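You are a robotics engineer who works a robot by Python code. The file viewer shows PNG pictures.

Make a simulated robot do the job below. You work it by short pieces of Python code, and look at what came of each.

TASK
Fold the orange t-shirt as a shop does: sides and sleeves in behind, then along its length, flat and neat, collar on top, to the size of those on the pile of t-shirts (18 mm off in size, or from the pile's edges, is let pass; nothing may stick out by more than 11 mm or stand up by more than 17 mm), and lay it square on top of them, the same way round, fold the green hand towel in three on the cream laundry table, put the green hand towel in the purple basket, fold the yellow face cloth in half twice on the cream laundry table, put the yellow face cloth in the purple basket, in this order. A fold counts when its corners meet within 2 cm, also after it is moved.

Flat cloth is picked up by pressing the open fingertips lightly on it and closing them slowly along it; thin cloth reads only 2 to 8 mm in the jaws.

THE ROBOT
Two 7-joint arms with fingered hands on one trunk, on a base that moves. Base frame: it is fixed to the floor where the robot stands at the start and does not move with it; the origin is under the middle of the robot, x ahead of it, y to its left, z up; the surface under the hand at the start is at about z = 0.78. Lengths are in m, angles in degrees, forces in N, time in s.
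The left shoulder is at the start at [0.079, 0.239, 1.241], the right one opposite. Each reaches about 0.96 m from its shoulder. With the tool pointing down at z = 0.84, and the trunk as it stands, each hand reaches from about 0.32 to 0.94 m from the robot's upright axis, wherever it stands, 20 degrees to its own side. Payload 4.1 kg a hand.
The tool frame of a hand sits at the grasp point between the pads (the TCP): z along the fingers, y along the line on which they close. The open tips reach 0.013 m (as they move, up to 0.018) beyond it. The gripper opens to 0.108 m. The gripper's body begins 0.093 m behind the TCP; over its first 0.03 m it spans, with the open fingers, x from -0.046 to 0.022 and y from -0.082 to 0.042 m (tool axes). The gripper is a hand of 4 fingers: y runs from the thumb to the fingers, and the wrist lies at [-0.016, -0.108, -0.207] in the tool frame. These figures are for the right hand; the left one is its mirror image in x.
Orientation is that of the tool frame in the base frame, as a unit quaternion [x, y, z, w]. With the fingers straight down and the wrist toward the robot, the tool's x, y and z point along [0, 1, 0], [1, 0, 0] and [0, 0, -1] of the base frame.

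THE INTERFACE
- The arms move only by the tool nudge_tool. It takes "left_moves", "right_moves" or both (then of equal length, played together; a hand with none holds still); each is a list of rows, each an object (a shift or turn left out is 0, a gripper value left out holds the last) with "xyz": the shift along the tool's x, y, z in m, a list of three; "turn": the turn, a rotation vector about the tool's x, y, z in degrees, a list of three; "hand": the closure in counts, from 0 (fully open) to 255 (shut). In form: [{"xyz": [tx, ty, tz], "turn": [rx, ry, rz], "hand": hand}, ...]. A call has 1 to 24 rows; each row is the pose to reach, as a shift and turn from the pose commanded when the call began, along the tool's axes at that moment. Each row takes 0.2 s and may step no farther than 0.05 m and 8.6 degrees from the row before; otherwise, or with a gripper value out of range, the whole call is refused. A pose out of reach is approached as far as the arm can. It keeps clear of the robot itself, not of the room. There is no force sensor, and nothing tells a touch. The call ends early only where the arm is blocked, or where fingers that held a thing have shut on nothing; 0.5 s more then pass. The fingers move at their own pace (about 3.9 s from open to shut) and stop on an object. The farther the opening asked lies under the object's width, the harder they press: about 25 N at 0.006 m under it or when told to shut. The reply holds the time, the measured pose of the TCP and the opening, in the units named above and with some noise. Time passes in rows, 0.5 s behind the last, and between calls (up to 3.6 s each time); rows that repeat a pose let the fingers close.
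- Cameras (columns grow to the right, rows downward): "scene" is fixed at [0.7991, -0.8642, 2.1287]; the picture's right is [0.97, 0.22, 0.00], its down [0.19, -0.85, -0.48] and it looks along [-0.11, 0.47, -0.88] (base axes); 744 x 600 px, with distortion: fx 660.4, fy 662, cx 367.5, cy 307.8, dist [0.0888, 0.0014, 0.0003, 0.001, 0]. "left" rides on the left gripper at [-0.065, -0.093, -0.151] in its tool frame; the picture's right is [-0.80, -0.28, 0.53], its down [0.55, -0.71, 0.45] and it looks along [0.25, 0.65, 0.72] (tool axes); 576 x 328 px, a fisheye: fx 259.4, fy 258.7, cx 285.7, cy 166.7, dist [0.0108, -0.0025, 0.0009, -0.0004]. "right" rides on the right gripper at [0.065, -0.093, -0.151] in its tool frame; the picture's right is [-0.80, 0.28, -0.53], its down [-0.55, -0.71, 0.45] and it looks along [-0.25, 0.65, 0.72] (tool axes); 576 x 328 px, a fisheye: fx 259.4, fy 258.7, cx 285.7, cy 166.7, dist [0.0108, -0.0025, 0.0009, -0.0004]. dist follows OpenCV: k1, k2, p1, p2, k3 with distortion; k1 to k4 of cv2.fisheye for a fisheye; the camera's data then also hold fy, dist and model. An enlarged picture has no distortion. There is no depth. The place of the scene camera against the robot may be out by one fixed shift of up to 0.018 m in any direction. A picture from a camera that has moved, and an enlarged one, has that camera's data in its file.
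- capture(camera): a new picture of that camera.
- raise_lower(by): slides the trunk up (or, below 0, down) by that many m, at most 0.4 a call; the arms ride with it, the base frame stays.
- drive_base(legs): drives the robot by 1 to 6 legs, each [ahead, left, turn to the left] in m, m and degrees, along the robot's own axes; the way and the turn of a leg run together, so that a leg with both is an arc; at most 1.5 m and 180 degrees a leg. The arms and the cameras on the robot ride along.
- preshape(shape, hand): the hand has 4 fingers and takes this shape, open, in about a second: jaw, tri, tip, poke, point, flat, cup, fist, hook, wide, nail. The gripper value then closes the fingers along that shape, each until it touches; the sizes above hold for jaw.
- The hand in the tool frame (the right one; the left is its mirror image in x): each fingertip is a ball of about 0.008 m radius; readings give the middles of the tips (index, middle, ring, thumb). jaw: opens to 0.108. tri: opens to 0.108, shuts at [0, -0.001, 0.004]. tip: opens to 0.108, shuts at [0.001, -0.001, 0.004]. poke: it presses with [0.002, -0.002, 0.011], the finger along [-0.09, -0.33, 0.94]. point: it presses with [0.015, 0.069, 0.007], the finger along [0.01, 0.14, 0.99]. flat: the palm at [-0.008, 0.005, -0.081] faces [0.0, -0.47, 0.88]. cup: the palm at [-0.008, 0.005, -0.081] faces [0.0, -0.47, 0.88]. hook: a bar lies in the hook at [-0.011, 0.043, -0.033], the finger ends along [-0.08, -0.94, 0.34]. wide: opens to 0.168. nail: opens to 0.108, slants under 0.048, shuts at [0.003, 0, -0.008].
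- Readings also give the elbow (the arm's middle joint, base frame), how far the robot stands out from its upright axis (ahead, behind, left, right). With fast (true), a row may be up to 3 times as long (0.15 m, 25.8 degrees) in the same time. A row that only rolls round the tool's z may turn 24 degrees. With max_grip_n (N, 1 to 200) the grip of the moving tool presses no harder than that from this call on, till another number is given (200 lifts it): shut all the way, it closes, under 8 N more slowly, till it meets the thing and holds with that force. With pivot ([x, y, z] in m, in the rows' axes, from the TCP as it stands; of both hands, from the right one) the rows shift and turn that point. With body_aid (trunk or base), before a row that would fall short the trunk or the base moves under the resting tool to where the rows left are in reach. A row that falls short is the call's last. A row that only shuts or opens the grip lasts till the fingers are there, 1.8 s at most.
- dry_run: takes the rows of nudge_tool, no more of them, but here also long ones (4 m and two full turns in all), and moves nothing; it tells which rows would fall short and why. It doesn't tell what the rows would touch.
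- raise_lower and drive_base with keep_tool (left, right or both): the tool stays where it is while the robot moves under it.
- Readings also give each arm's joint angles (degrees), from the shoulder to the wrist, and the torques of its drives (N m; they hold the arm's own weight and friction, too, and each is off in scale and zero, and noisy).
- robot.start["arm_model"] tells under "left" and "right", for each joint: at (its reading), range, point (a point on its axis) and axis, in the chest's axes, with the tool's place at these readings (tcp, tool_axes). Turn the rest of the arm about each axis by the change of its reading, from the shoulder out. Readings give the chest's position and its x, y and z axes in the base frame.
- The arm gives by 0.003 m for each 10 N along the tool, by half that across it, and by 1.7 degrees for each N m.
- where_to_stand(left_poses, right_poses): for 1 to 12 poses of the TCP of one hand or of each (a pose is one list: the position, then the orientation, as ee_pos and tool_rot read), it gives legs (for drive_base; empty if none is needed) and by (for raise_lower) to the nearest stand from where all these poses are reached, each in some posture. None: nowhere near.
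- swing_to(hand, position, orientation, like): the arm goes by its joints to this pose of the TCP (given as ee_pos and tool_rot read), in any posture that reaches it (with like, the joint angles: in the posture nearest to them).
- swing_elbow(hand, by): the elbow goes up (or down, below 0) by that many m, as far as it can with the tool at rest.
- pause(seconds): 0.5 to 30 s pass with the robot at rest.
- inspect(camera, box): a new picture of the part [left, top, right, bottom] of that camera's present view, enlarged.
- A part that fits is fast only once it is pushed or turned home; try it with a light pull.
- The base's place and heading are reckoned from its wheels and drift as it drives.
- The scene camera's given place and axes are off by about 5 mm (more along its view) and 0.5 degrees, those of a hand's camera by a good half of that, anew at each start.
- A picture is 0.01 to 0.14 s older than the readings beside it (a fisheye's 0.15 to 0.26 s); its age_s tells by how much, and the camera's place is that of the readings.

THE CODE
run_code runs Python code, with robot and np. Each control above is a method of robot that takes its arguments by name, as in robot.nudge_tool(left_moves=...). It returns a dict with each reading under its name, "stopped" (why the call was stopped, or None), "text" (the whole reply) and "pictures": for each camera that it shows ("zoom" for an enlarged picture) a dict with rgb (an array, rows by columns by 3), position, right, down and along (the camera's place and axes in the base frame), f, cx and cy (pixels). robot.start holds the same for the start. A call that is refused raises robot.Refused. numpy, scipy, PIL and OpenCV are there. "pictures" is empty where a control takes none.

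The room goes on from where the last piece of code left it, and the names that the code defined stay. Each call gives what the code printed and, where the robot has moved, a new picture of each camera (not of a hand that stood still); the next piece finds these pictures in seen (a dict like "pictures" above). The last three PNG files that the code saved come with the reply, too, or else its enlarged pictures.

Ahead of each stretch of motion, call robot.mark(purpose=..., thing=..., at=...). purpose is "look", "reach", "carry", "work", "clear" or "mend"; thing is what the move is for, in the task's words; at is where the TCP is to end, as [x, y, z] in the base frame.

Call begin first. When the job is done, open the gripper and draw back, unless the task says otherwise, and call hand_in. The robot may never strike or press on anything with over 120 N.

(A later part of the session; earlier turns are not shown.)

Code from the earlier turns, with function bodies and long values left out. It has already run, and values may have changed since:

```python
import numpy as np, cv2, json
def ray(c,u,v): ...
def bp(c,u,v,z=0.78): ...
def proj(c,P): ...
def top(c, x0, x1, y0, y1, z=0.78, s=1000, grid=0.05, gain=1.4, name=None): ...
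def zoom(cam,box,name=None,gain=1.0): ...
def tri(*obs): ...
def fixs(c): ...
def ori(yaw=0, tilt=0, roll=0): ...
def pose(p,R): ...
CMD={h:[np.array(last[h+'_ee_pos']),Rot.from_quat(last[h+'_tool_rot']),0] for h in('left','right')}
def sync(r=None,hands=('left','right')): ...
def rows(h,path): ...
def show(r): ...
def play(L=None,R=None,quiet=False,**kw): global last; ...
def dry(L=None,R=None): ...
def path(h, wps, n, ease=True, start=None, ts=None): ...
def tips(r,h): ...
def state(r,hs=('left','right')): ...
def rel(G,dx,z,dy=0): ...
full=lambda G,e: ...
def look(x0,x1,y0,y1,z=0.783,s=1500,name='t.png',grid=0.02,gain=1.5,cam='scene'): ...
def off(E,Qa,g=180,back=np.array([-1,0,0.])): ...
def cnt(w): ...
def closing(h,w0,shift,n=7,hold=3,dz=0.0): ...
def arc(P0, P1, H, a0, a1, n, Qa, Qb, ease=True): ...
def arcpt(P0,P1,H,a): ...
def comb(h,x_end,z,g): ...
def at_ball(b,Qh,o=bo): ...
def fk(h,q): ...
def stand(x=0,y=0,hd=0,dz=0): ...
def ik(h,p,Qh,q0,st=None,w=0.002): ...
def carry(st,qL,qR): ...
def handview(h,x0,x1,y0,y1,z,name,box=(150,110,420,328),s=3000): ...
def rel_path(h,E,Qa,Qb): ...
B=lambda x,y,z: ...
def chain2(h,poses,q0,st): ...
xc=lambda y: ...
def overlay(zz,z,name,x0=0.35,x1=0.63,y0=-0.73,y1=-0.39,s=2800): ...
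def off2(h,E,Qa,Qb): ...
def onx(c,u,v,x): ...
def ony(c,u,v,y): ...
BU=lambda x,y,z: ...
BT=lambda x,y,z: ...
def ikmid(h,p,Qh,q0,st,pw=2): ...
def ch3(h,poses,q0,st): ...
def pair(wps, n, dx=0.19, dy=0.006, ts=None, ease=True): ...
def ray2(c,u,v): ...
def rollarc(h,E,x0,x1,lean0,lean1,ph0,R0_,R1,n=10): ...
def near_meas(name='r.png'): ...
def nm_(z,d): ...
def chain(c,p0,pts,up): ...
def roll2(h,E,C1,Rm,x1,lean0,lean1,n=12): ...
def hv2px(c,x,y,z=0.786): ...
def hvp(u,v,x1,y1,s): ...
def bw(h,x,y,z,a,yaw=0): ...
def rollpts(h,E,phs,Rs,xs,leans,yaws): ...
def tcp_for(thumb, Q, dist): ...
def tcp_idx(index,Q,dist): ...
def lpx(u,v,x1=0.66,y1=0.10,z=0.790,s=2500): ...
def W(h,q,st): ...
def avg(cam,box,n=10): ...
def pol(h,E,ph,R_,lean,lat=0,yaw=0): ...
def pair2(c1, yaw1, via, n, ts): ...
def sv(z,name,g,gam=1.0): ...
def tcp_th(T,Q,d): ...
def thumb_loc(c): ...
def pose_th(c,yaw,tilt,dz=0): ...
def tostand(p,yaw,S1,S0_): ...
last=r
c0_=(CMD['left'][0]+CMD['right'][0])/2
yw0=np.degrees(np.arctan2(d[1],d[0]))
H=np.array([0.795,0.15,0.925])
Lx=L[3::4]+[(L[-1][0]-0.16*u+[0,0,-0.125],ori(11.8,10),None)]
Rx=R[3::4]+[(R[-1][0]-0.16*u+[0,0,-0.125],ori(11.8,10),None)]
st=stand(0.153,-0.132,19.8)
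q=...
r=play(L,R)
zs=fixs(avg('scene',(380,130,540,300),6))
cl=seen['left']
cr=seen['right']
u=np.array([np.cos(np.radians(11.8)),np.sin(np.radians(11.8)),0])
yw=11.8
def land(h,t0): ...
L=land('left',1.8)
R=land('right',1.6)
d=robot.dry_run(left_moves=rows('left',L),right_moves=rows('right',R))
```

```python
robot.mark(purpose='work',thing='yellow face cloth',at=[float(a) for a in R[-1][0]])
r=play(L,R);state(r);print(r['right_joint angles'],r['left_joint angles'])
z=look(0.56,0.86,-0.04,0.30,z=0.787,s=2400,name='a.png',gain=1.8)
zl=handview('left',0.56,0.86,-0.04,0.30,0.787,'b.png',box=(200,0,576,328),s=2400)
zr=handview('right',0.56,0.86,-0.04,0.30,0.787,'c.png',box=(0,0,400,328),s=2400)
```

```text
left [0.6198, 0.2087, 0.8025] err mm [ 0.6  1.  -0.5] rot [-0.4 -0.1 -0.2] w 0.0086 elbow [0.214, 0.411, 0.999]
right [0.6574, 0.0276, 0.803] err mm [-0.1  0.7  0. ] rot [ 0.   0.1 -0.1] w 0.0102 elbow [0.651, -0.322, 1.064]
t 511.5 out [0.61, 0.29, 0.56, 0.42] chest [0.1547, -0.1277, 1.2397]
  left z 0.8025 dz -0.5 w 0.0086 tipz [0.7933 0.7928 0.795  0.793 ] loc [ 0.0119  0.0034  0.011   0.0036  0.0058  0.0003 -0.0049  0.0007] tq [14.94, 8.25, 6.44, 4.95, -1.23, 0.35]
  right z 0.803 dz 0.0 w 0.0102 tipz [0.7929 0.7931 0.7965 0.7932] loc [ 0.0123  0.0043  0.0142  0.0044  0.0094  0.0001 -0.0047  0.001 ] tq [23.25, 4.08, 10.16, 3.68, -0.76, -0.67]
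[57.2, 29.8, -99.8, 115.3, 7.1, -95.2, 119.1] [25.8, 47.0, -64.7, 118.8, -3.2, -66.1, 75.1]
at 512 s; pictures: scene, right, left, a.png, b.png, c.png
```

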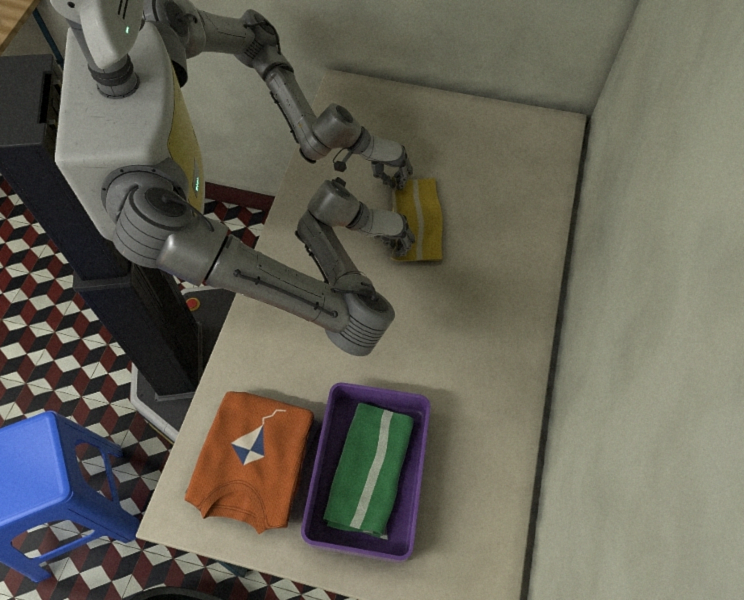

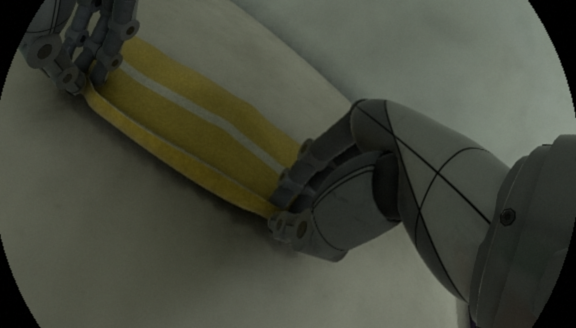

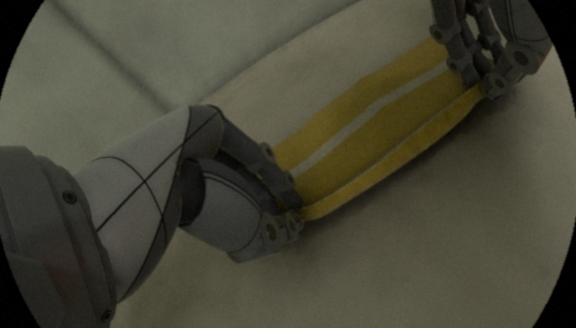

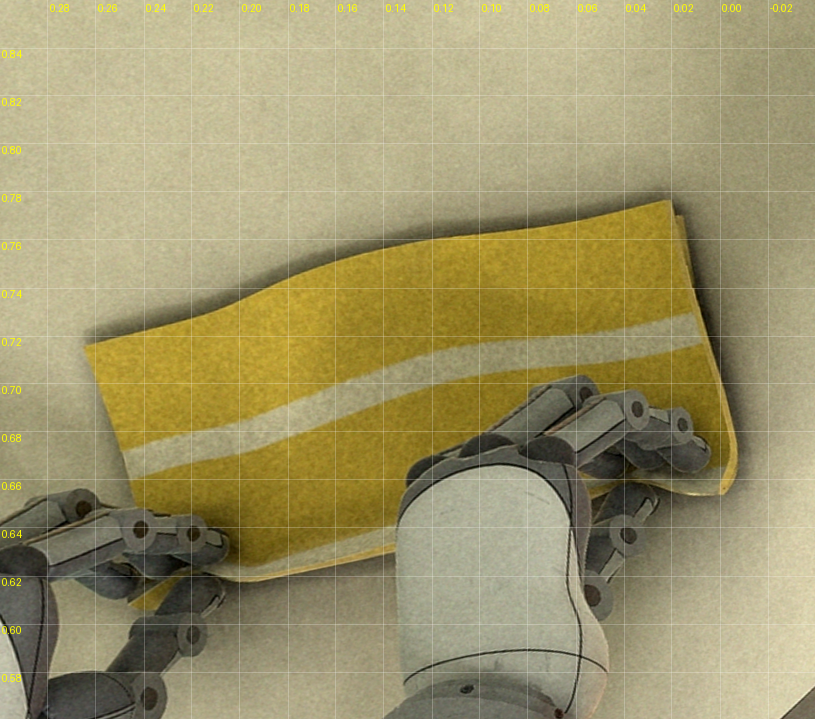

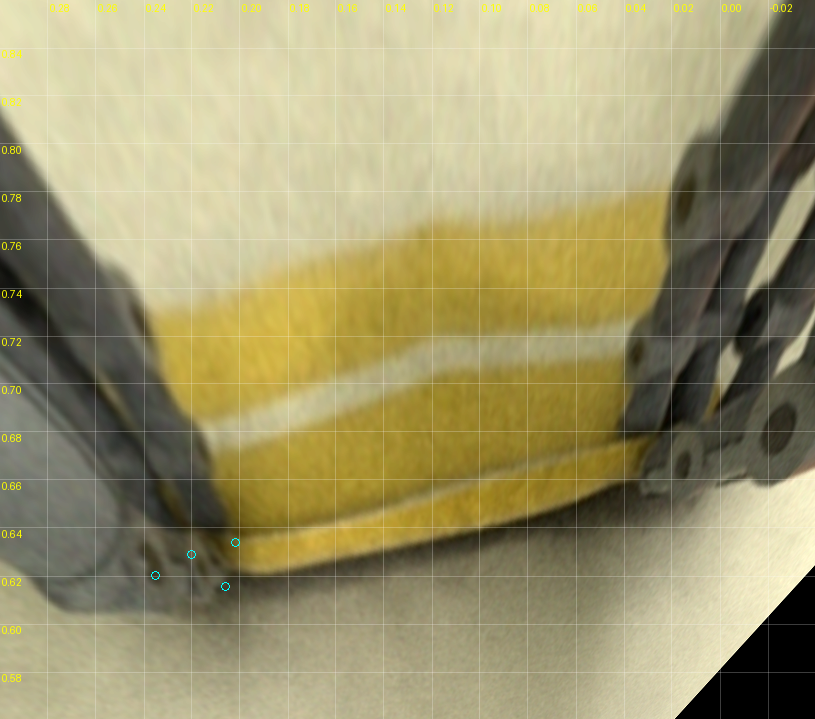

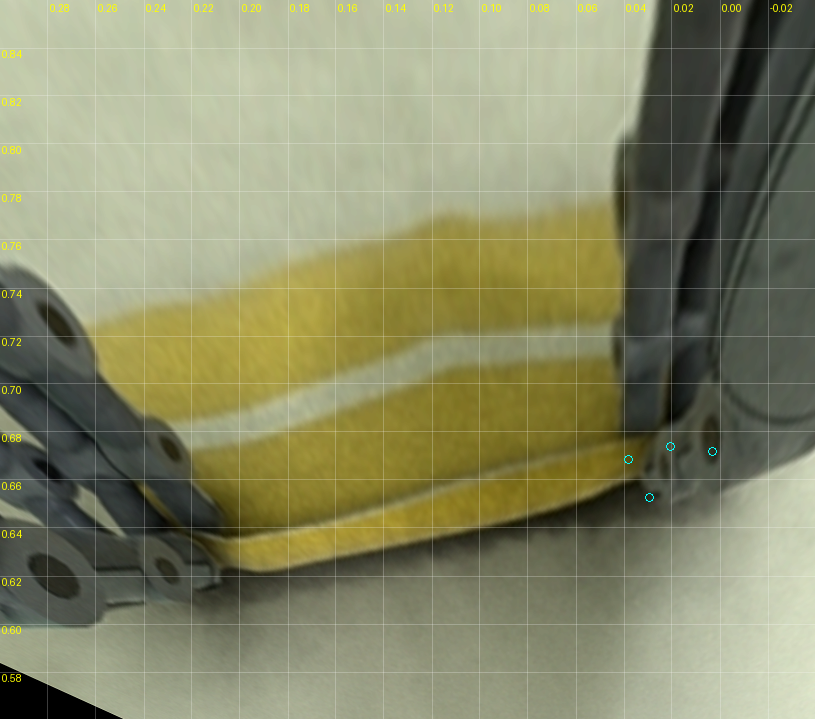

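```python
def fing_loc(c):
    f=(255-c)/255;return np.array([0,0.008+0.053*f,0.004])
def release(h,yw,t0,t1,adv,zb,cend=150,n=8,c0=236):
    p=CMD[h][0].copy();Q0=CMD[h][1];u=np.array([np.cos(np.radians(yw)),np.sin(np.radians(yw)),0])
    b0=p+Q0.apply(fing_loc(c0));out=[]
    for i in range(1,n+1):
        f=i/n;c=c0+(cend-c0)*f;Q=ori(yw,t0+(t1-t0)*min(1,f*1.3))
        cl=c0+(cend-c0)*max(0,(i-0.5)/n)
        b=b0-adv*f*u;b[2]=b0[2]+(zb+0.008-b0[2])*f
        out.append((b-Q.apply(fing_loc(cl)),Q,c))
    return out
robot.mark(purpose='clear',thing='yellow face cloth',at=[0.63,0.02,0.85])
L=release('left',yw,10,1.8,0.006,0.7925);R=release('right',yw,10,1.6,0.006,0.7925)
for P in(L,R):
    p,Q,_=P[-1];P+=[(p+[0,0,0.002]-0.003*u,Q,None),(p+[0,0,0.015]-0.004*u,Q,None),(p+[0,0,0.045]-0.004*u,Q,None)]
r=play(L,R);state(r)
z=look(0.56,0.86,-0.04,0.30,z=0.787,s=2400,name='a.png',gain=1.8)
zl=handview('left',0.56,0.86,-0.04,0.30,0.787,'b.png',box=(200,0,576,328),s=2400)
zr=handview('right',0.56,0.86,-0.04,0.30,0.787,'c.png',box=(0,0,400,328),s=2400)
```

```text
left [0.5935, 0.2043, 0.8483] err mm [ 0.1  2.  -0.3] rot [-0.1 -0.2 -0.1] w 0.0442 elbow [0.231, 0.431, 1.032]
right [0.6324, 0.0217, 0.8481] err mm [ 0.7  0.2 -0.6] rot [-0.1 -0.1 -0.1] w 0.0432 elbow [0.663, -0.326, 1.089]
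t 514.4 out [0.6, 0.29, 0.58, 0.43] chest [0.1551, -0.1277, 1.2399]
  left z 0.8483 dz -0.3 w 0.0442 tipz [0.8374 0.8371 0.8419 0.8365] loc [ 0.0302  0.004   0.0292  0.0042  0.0295 -0.0006 -0.0296  0.0028] tq [15.71, 8.76, 6.77, 4.46, -1.36, 0.42]
  right z 0.8481 dz -0.6 w 0.0432 tipz [0.8372 0.8373 0.8418 0.8358] loc [ 0.0295  0.0038  0.0301  0.0037  0.0318 -0.0007 -0.0303  0.0034] tq [23.44, 3.76, 10.37, 3.51, -0.84, -0.63]
at 514 s; pictures: scene, right, left, a.png, b.png, c.png
```

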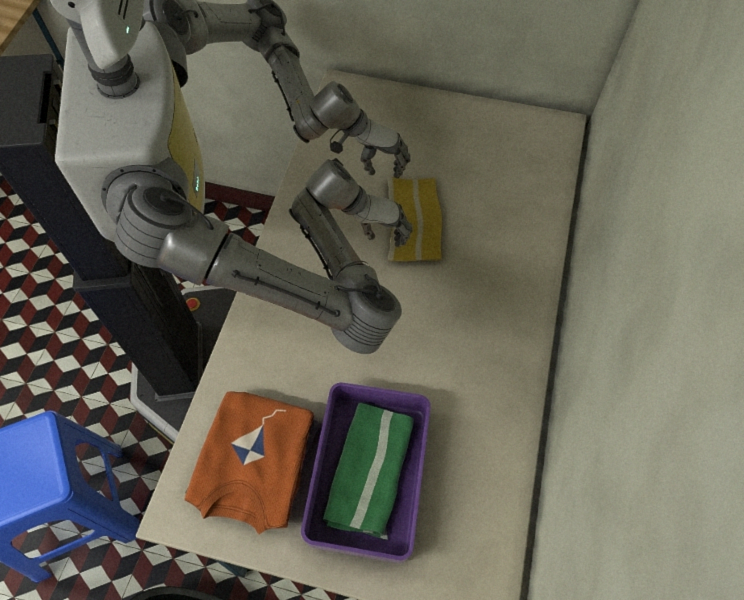

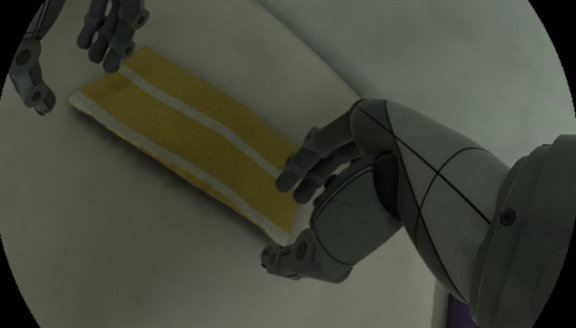

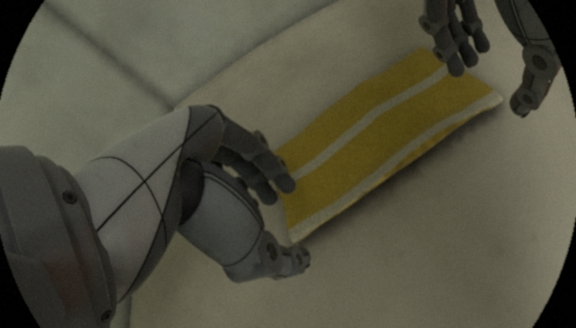

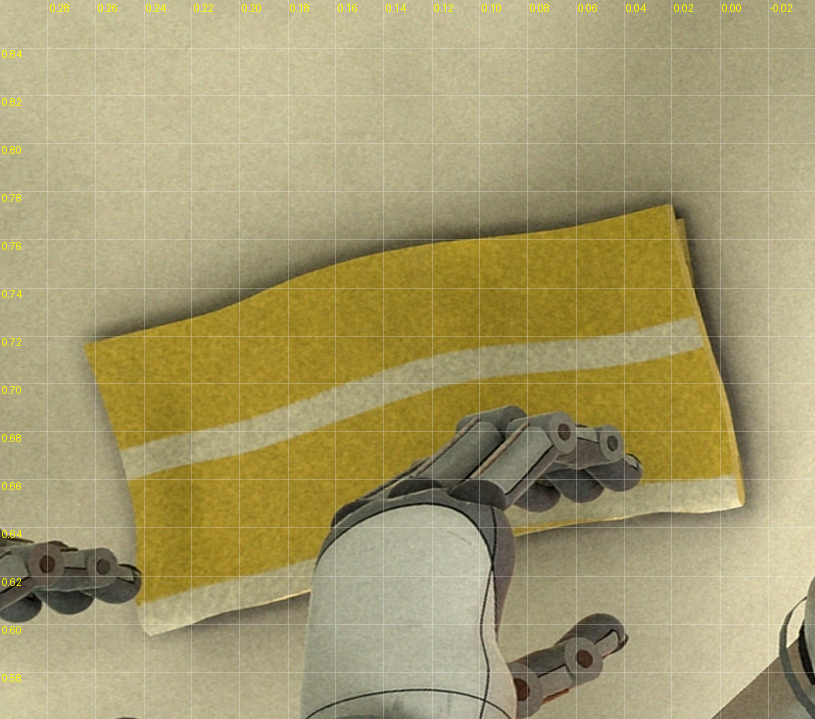

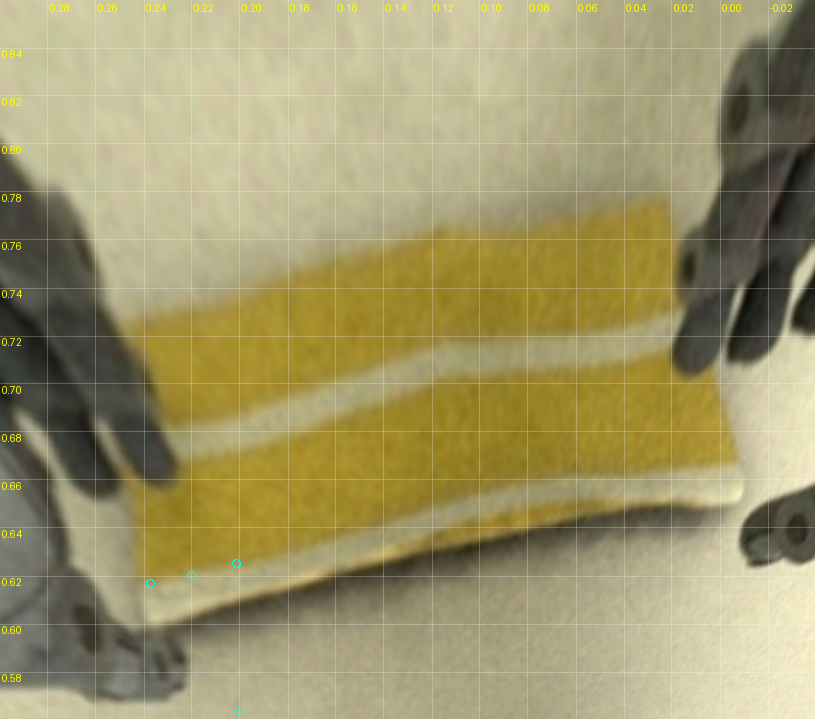

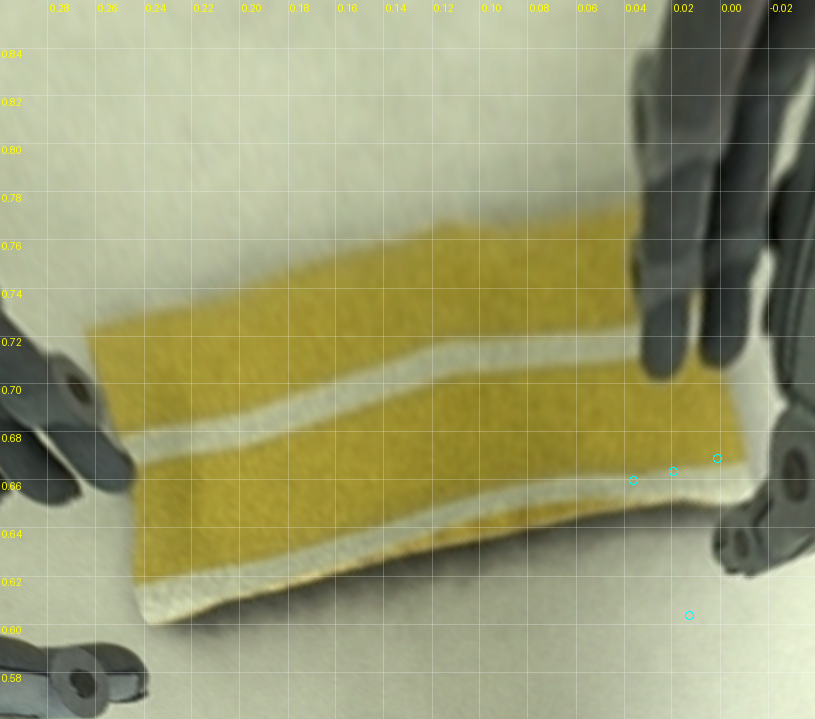

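```python
yw2=103.0;u2=np.array([np.cos(np.radians(yw2)),np.sin(np.radians(yw2)),0]);v2=np.array([u2[1],-u2[0],0])
mid=np.array([0.6885,0.128,0.0]);g2=mid+0.008*u2+[0,0,0.796];Q2=ori(yw2,1.6)
for p,y_ in(([0.66,0.34,0.93],-30),([0.70,0.35,0.94],-15),([0.72,0.36,0.94],-30)):
    q,e,el=ik('left',p,ori(y_,1.8),last['left_joint angles'],st);q2,e2,el2=ikmid('left',p,ori(y_,1.8),last['left_joint angles'],st);print(np.round(q),np.round(el,2),np.round(el2,2),np.round(W('left',q,st)[1],2))
q=last['right_joint angles']
for p,Q in[(g2+[0,0,0.05],Q2),(g2,Q2),(g2+[0,0,0.13],Q2),(g2-0.16*u2,ori(yw2,10))]:
    q,e,el=ik('right',p,Q,q,st);print(np.round(q),round(e,2),np.round(el,2))
```

```text
[ 38.  62. -39. 109.  74. -57.  -4.] [0.23 0.47 1.12] [0.23 0.48 1.15] [0.54 0.33 1.08]
[ 45.  62. -49. 106.  63. -53.  17.] [0.26 0.47 1.14] [0.26 0.48 1.16] [0.59 0.31 1.09]
[ 43.  53. -35.  95.  75. -63. -12.] [0.29 0.45 1.1 ] [0.29 0.47 1.15] [0.6  0.35 1.09]
[ 61.  30. -73.  96.  73. -47. -10.] 0.0 [ 0.67 -0.31  1.1 ]
[ 58.  27. -75.  90.  72. -44. -13.] 0.0 [ 0.66 -0.3   1.07]
[ 67.  33. -69. 102.  77. -52.  -5.] 0.0 [ 0.69 -0.31  1.14]
[ 46.  48. -65. 102.  88. -39. -36.] 0.0 [ 0.63 -0.46  1.08]
at 514 s; pictures: none, as the robot has not moved
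```

```python
n=14
L=path('left',[(np.array([0.63,0.29,0.90]),ori(-8,1.8),None),(np.array([0.72,0.36,0.94]),ori(-28,1.8),None)],n)
R=path('right',[(np.array([0.665,0.08,0.865]),ori(60,1.6),None),(g2+[0,0,0.04],Q2,None)],n)
robot.mark(purpose='reach',thing='yellow face cloth',at=[float(a) for a in g2])
r=play(L,R);state(r,('right',));print(r['right_joint angles'])
z=look(0.56,0.86,-0.04,0.30,z=0.787,s=2400,name='a.png',gain=1.8)
zl=handview('left',0.56,0.86,-0.04,0.30,0.787,'b.png',box=(330,60,576,328),s=2400)
zr=handview('right',0.56,0.86,-0.04,0.30,0.787,'c.png',box=(100,0,500,328),s=2400)
```

```text
left [0.7201, 0.3627, 0.9387] err mm [ 0.1  2.7 -1.3] rot [-0.4 -0.2  0. ] w 0.0442 elbow [0.286, 0.48, 1.201]
right [0.6877, 0.1372, 0.8357] err mm [ 1.   1.4 -0.3] rot [-0.2 -0.1  0.1] w 0.0432 elbow [0.686, -0.217, 1.281]
t 517.6 out [0.77, 0.29, 0.6, 0.33] chest [0.1563, -0.1261, 1.2399]
  right z 0.8357 dz -0.3 w 0.0432 tipz [0.8246 0.8251 0.8292 0.8236] loc [ 0.0295  0.0038  0.0308  0.0034  0.0318 -0.0007 -0.0303  0.0034] tq [29.61, 7.91, 9.35, -2.1, 0.02, 0.64]
[94.1, 26.1, -127.2, 93.6, 53.3, 2.9, 39.9]
at 518 s; pictures: scene, right, left, a.png, b.png, c.png
```

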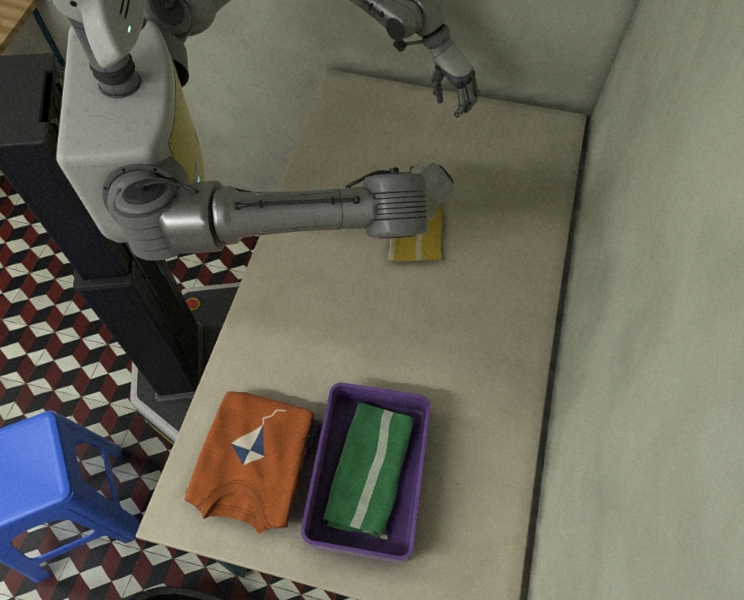

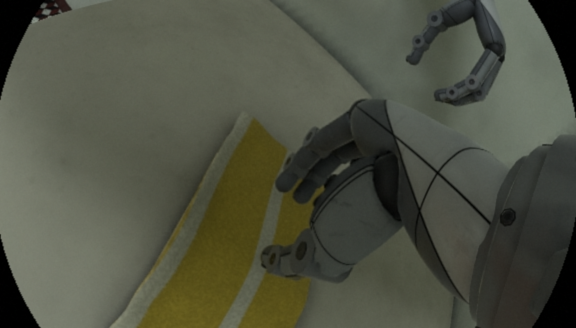

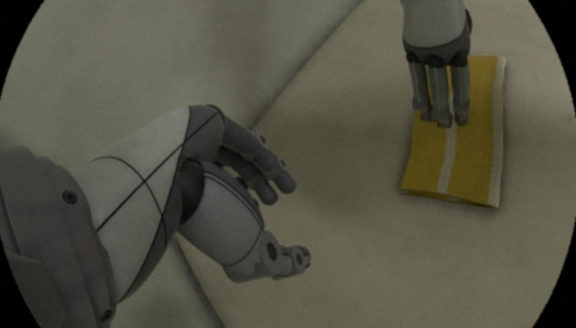

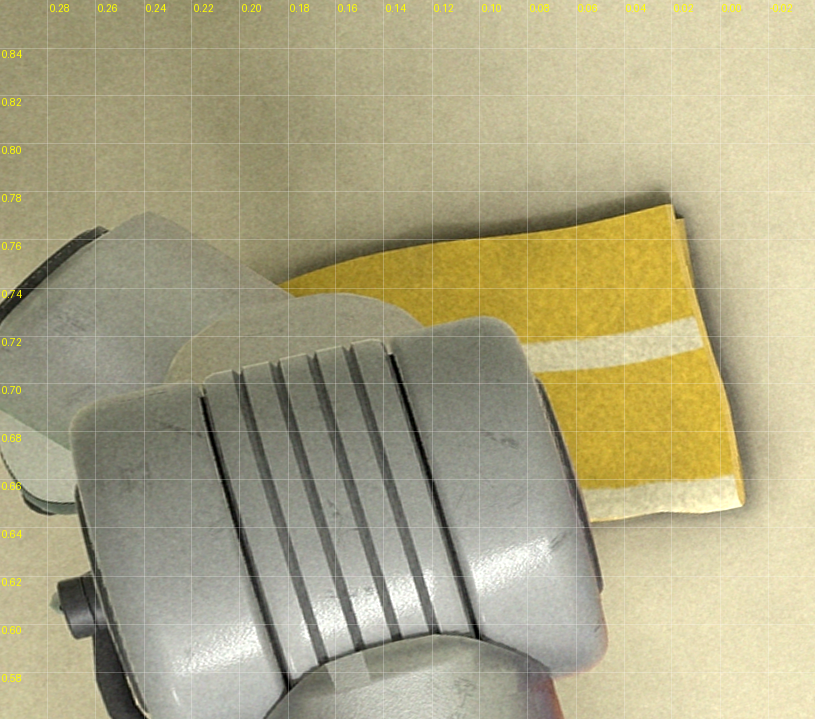

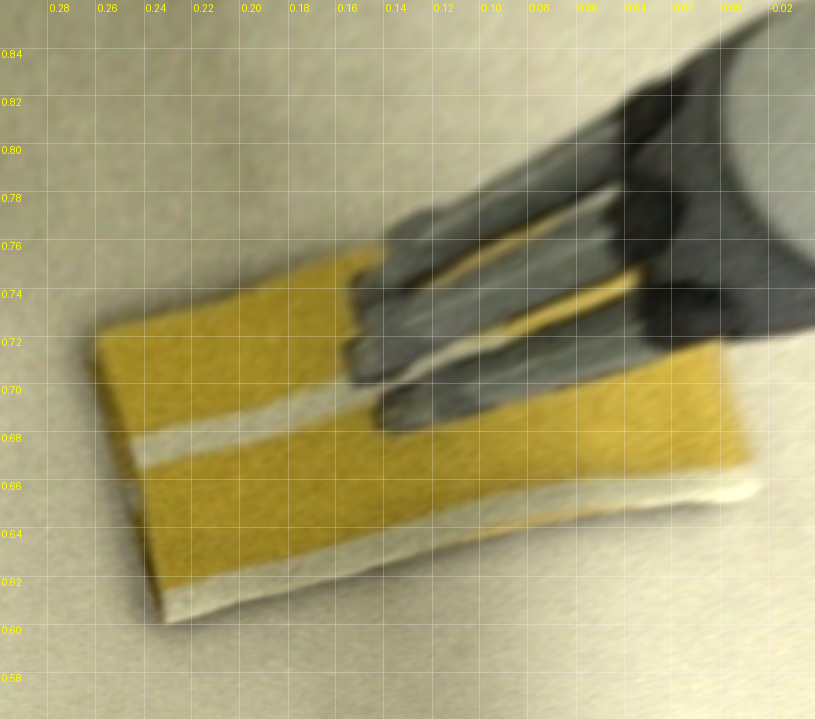

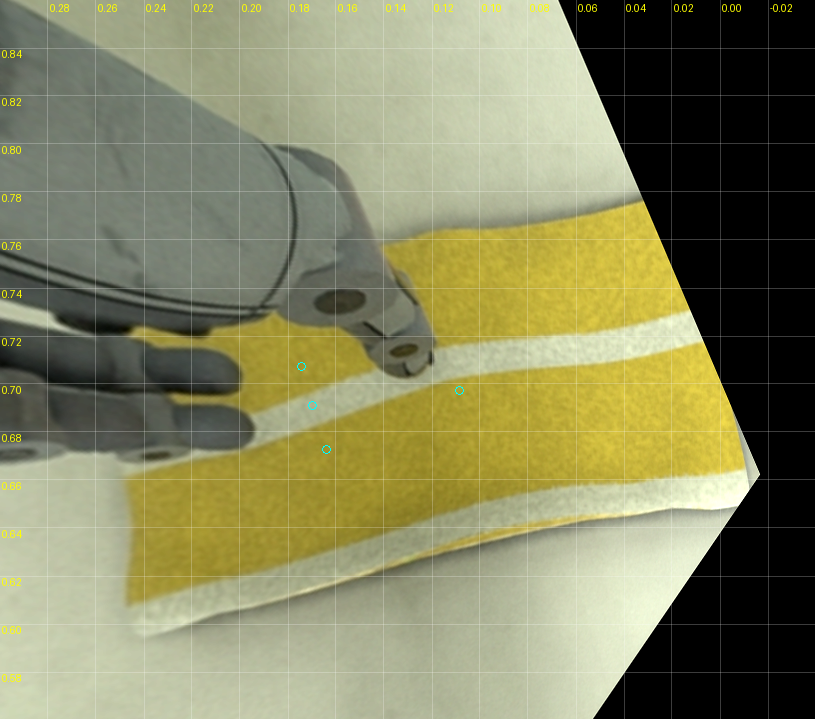

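```python
zl=avg('left',(392,160,512,225),8);sv(zl,'a.png',2.6,0.75)
zs=fixs(avg('scene',(383,235,453,275),8));sv(zs,'b.png',2.2,0.8)
```

```text
at 518 s; pictures: a.png, b.png
```

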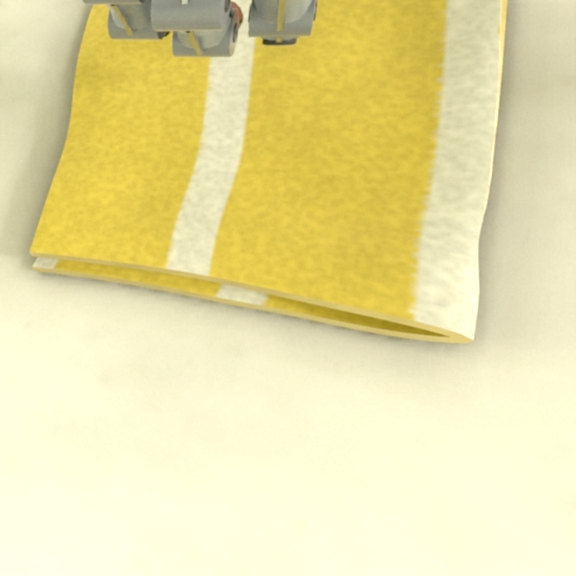

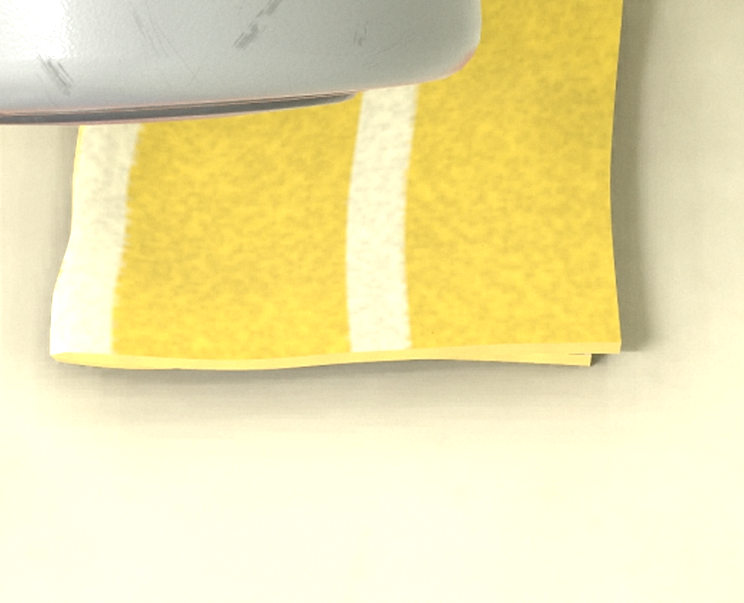

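```python
g2=CMD['right'][0]-0.0023*u2-0.003*v2;g2[2]=0.7962
robot.mark(purpose='reach',thing='yellow face cloth',at=[float(a) for a in g2])
R=[(g2+[0,0,dz],Q2,None) for dz in(0.022,0.009,0.003,0)]
r=play(R=R);state(r,('right',));print(r['right_joint angles'])
```

```text
left [0.7195, 0.362, 0.9397] err mm [-0.5  2.  -0.3] rot [-0.2 -0.2  0.1] w 0.0442 elbow [0.286, 0.48, 1.201]
right [0.685, 0.1339, 0.7982] err mm [0.7 1.  2. ] rot [-0.2 -0.1  0.1] w 0.0438 elbow [0.687, -0.219, 1.243]
t 518.7 out [0.77, 0.29, 0.6, 0.34] chest [0.1552, -0.127, 1.2401]
  right z 0.7982 dz 2.0 w 0.0438 tipz [0.787  0.7872 0.7917 0.7864] loc [ 0.0293  0.0039  0.0293  0.0037  0.0318 -0.0007 -0.0293  0.0031] tq [27.28, 6.28, 6.68, -2.21, 0.1, 0.0]
[88.8, 24.8, -125.8, 90.1, 51.7, 1.8, 38.1]
at 519 s; pictures: scene, right
```

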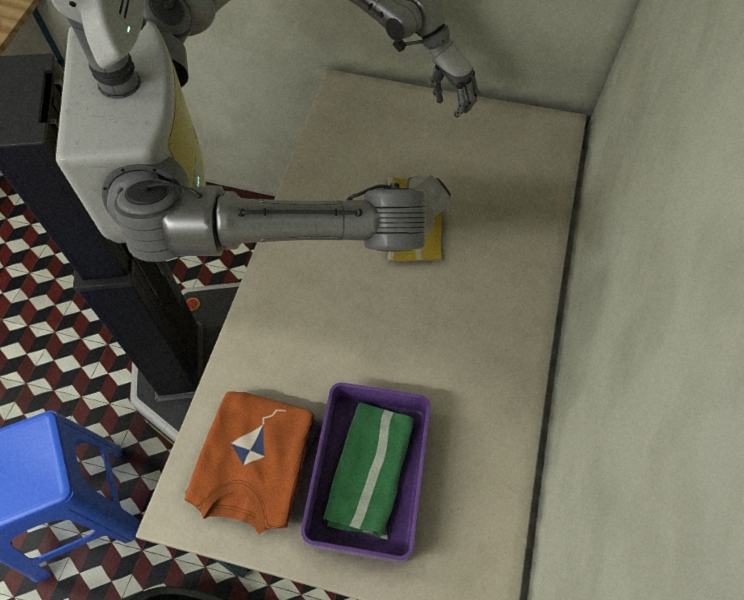

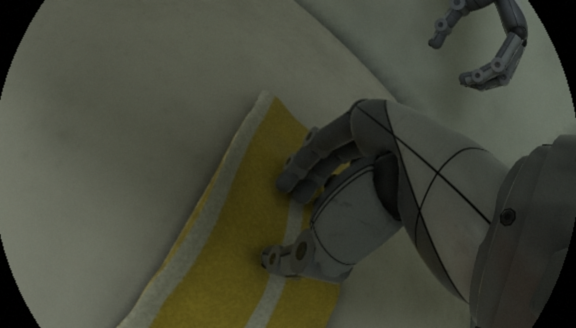

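```python
robot.mark(purpose='work',thing='yellow face cloth',at=[float(a) for a in g2])
cs=[163,176,189,202,215,228,241,255,255,255]
R=[(g2+[0,0,-0.001],Q2,c) for c in cs]
r=play(R=R,max_grip_n=14);state(r,('right',))
zl=handview('left',0.56,0.86,-0.04,0.30,0.787,'a.png',box=(330,30,576,260),s=2400)
zr=handview('right',0.56,0.86,-0.04,0.30,0.787,'b.png',box=(100,0,500,328),s=2400)
z1=avg('left',(385,40,525,220),6);sv(z1,'c.png',2.4,0.8)
```

```text
left [0.7199, 0.3621, 0.9392] err mm [-0.1  2.1 -0.8] rot [-0.2 -0.2  0.1] w 0.0442 elbow [0.286, 0.48, 1.201]
right [0.6852, 0.1345, 0.7971] err mm [0.9 1.6 1.9] rot [-0.1  0.  -0. ] w 0.0179 elbow [0.687, -0.221, 1.241]
t 521.5 out [0.77, 0.29, 0.6, 0.34] chest [0.1555, -0.1266, 1.2399]
  right z 0.7971 dz 1.9 w 0.0179 tipz [0.7866 0.787  0.7883 0.7877] loc [ 0.013   0.0029  0.0171  0.0025  0.0128  0.0011 -0.0079  0.0012] tq [25.83, 7.57, 6.32, -1.34, 0.05, -0.37]
at 521 s; pictures: scene, right, a.png, b.png, c.png
```

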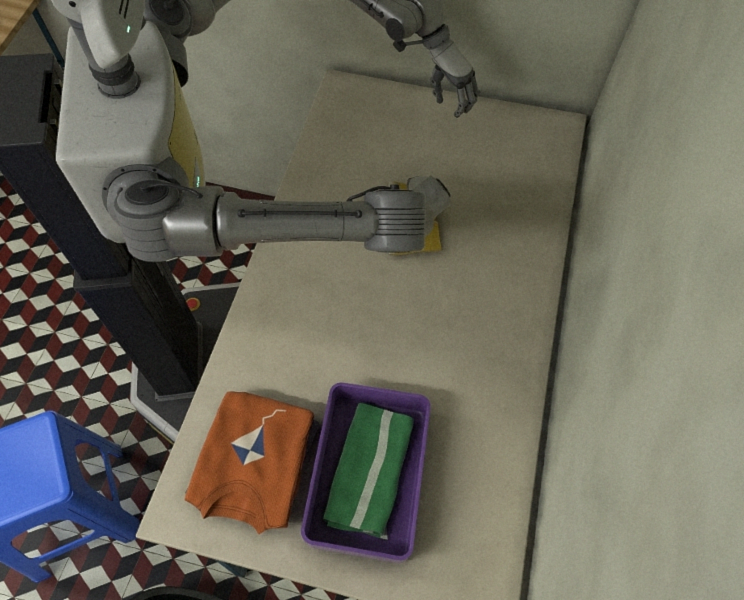

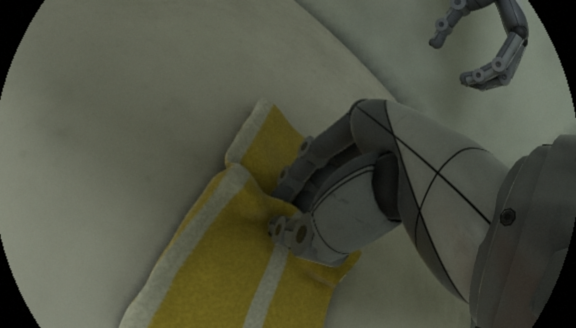

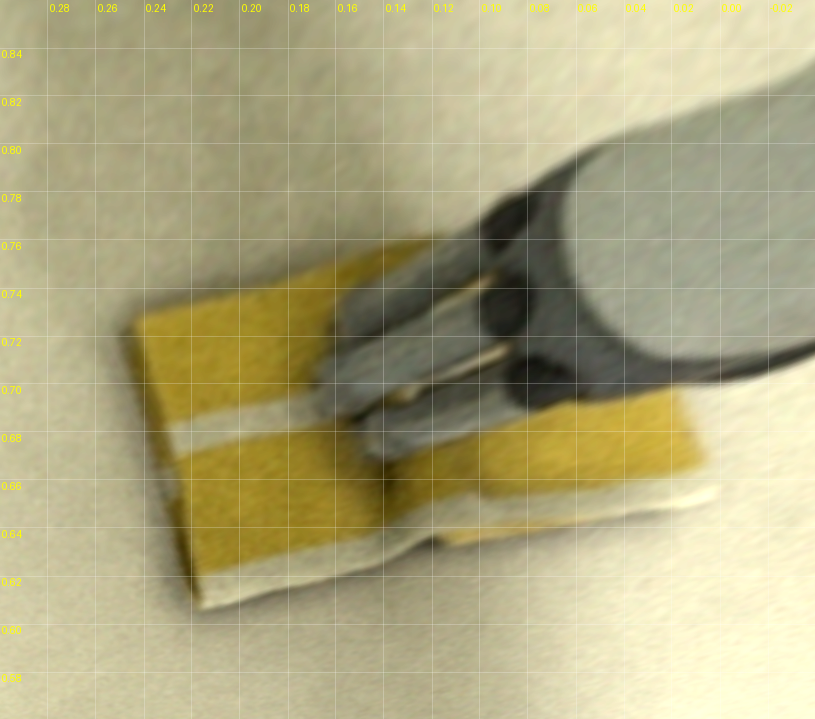

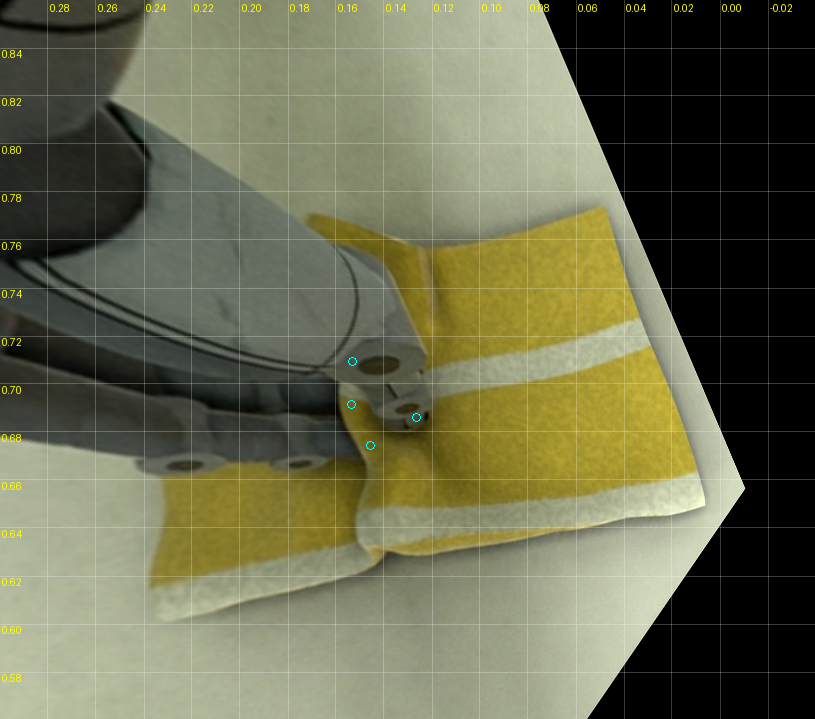

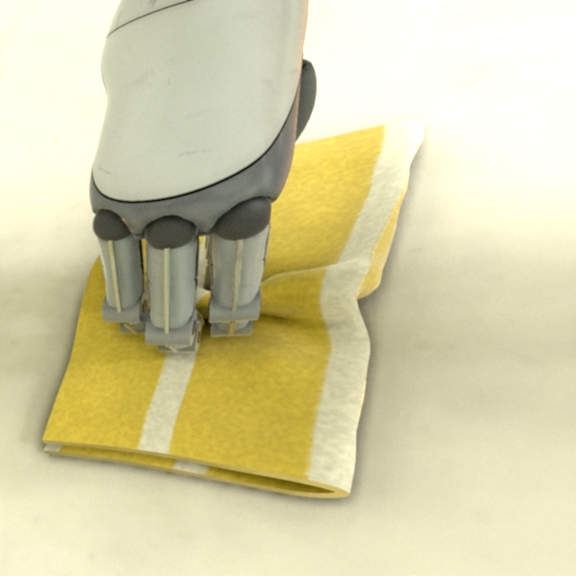

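```python
p=CMD['right'][0].copy();pH=np.array([p[0],p[1]+0.004,0.93])
robot.mark(purpose='work',thing='yellow face cloth',at=[float(a) for a in pH])
R=path('right',[(pH,Q2,None)],9)
r=play(R=R);state(r,('right',));print(r['right_joint angles'])
z1=avg('left',(385,40,545,200),6);sv(z1,'a.png',2.4,0.8)
z2=avg('right',(180,130,380,328),6);sv(z2,'b.png',2.4,0.8)
z3=fixs(avg('scene',(370,150,470,260),6));sv(z3,'c.png',2.2,0.8)
```

```text
left [0.7202, 0.3623, 0.939] err mm [ 0.2  2.3 -1. ] rot [-0.4 -0.2  0.1] w 0.0442 elbow [0.286, 0.48, 1.201]
right [0.6845, 0.1383, 0.9295] err mm [ 0.2  1.4 -0.5] rot [-0.3 -0.1  0.1] w 0.0131 elbow [0.668, -0.212, 1.376]
t 523.9 out [0.77, 0.29, 0.6, 0.32] chest [0.1562, -0.1263, 1.2399]
  right z 0.9295 dz -0.5 w 0.0131 tipz [0.9187 0.9179 0.9213 0.9196] loc [ 0.0122  0.0031  0.0143  0.0039  0.01    0.0004 -0.0076  0.0017] tq [30.7, 8.25, 8.5, -3.6, 0.1, 0.7]
[107.9, 28.5, -131.7, 101.3, 55.9, 7.1, 46.0]
at 525 s; pictures: scene, right, a.png, b.png, c.png
```

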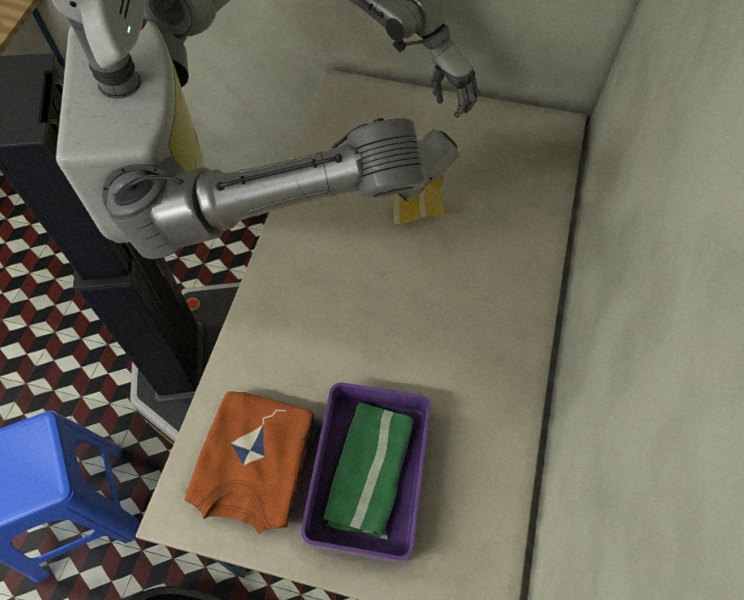

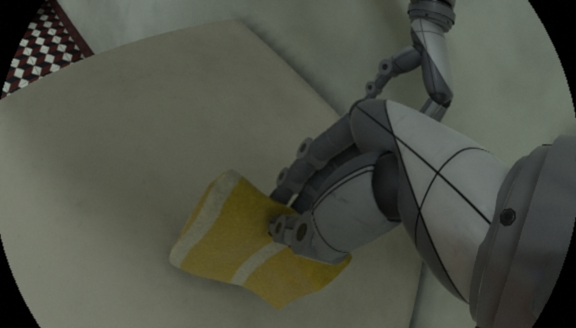

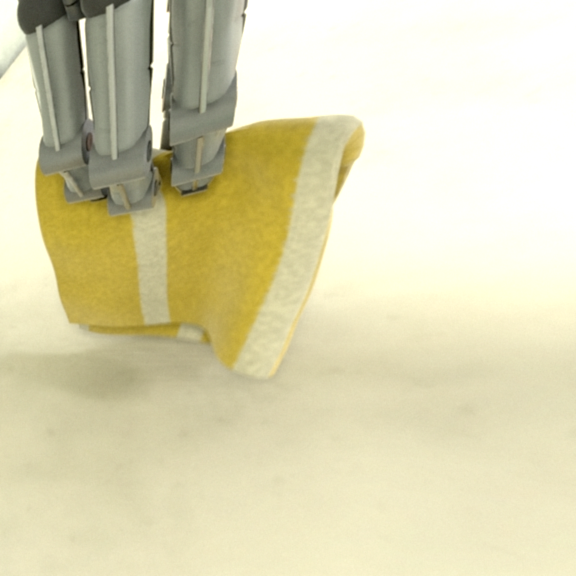

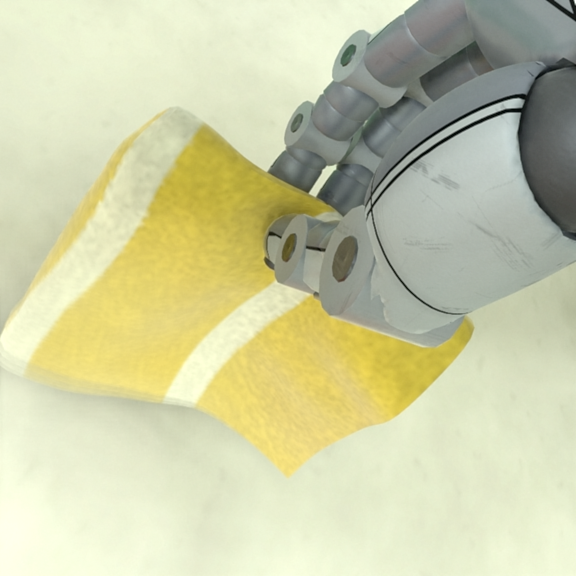

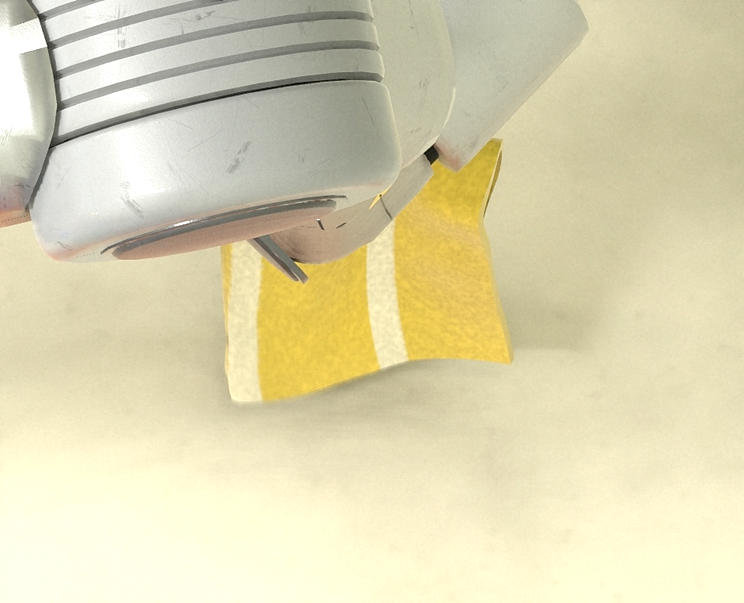

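```python
P0=np.array(last['right_ee_pos'])
def uv(p):
    d=np.array(p)-P0;return np.round([d@u2,d@v2,p[2]],3)
for nm,o in {'near tube':((z2,3,366),(z3,233,403)),'near T':((z2,289,477),(z3,512,362)),'near stripeL':((z2,165,402),(z3,381,370)),'near stripeR':((z2,198,407),(z3,409,360)),'crest tube':((z2,172,108),(z1,352,120)),'crest free':((z2,474,322),(z3,502,140))}.items():
    p,e=tri(*o);print(nm,uv(p),np.round(e,4))
for nm,(a,b) in {'far tube':(272,376),'far T':(70,322),'far B':(80,329),'far stripe':(143,324)}.items():
    print(nm,[uv(bp(z1,a,b,zz)).tolist() for zz in(0.80,0.815,0.83)])
```

```text
near tube [-0.045 -0.047  0.809] [0.0027 0.0027]
near T [-0.041  0.072  0.834] [0.0001 0.0001]
near stripeL [-0.034  0.017  0.818] [0.0006 0.0006]
near stripeR [-0.031  0.029  0.822] [0.0008 0.0008]
crest tube [ 0.008 -0.05   0.931] [0.0009 0.0009]
crest free [-0.007  0.059  0.942] [0.0007 0.0007]
far tube [[0.032, -0.049, 0.8], [0.042, -0.048, 0.815], [0.052, -0.047, 0.83]]
far T [[-0.008, 0.065, 0.8], [0.004, 0.06, 0.815], [0.017, 0.055, 0.83]]
far B [[-0.001, 0.056, 0.8], [0.011, 0.052, 0.815], [0.023, 0.047, 0.83]]
far stripe [[-0.005, 0.018, 0.8], [0.007, 0.016, 0.815], [0.019, 0.013, 0.83]]
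at 525 s; pictures: none, as the robot has not moved
```

```python
p=CMD['right'][0].copy();p1=p-0.008*u2+[0,0,-0.010]
robot.mark(purpose='work',thing='yellow face cloth',at=[float(a) for a in p1])
R=path('right',[(p1,ori(yw2,27),None)],5)
r=play(R=R);state(r,('right',));print(r['right_joint angles'])
z1=avg('left',(385,40,545,200),6);sv(z1,'a.png',2.4,0.8)
z2=avg('right',(160,130,380,328),6);sv(z2,'b.png',2.4,0.8)
z3=fixs(avg('scene',(370,150,470,260),6));sv(z3,'c.png',2.2,0.8)
```

```text
left [0.7201, 0.362, 0.9391] err mm [ 0.1  2.  -0.9] rot [-0.2 -0.2  0.1] w 0.0442 elbow [0.285, 0.48, 1.201]
right [0.6871, 0.1291, 0.9193] err mm [ 1.   0.  -0.7] rot [-0.2 -0.2  0.1] w 0.0112 elbow [0.697, -0.355, 1.216]
t 526.9 out [0.77, 0.29, 0.6, 0.48] chest [0.1563, -0.1273, 1.2399]
  right z 0.9193 dz -0.7 w 0.0112 tipz [0.9128 0.9137 0.9155 0.9075] loc [ 0.0129  0.0048  0.0143  0.0046  0.01    0.0004 -0.0059  0.0013] tq [28.8, 6.81, 12.58, 0.28, -0.1, 1.28]
[77.2, 43.6, -104.1, 102.4, 45.3, 8.3, 29.3]
at 528 s; pictures: scene, right, a.png, b.png, c.png
```

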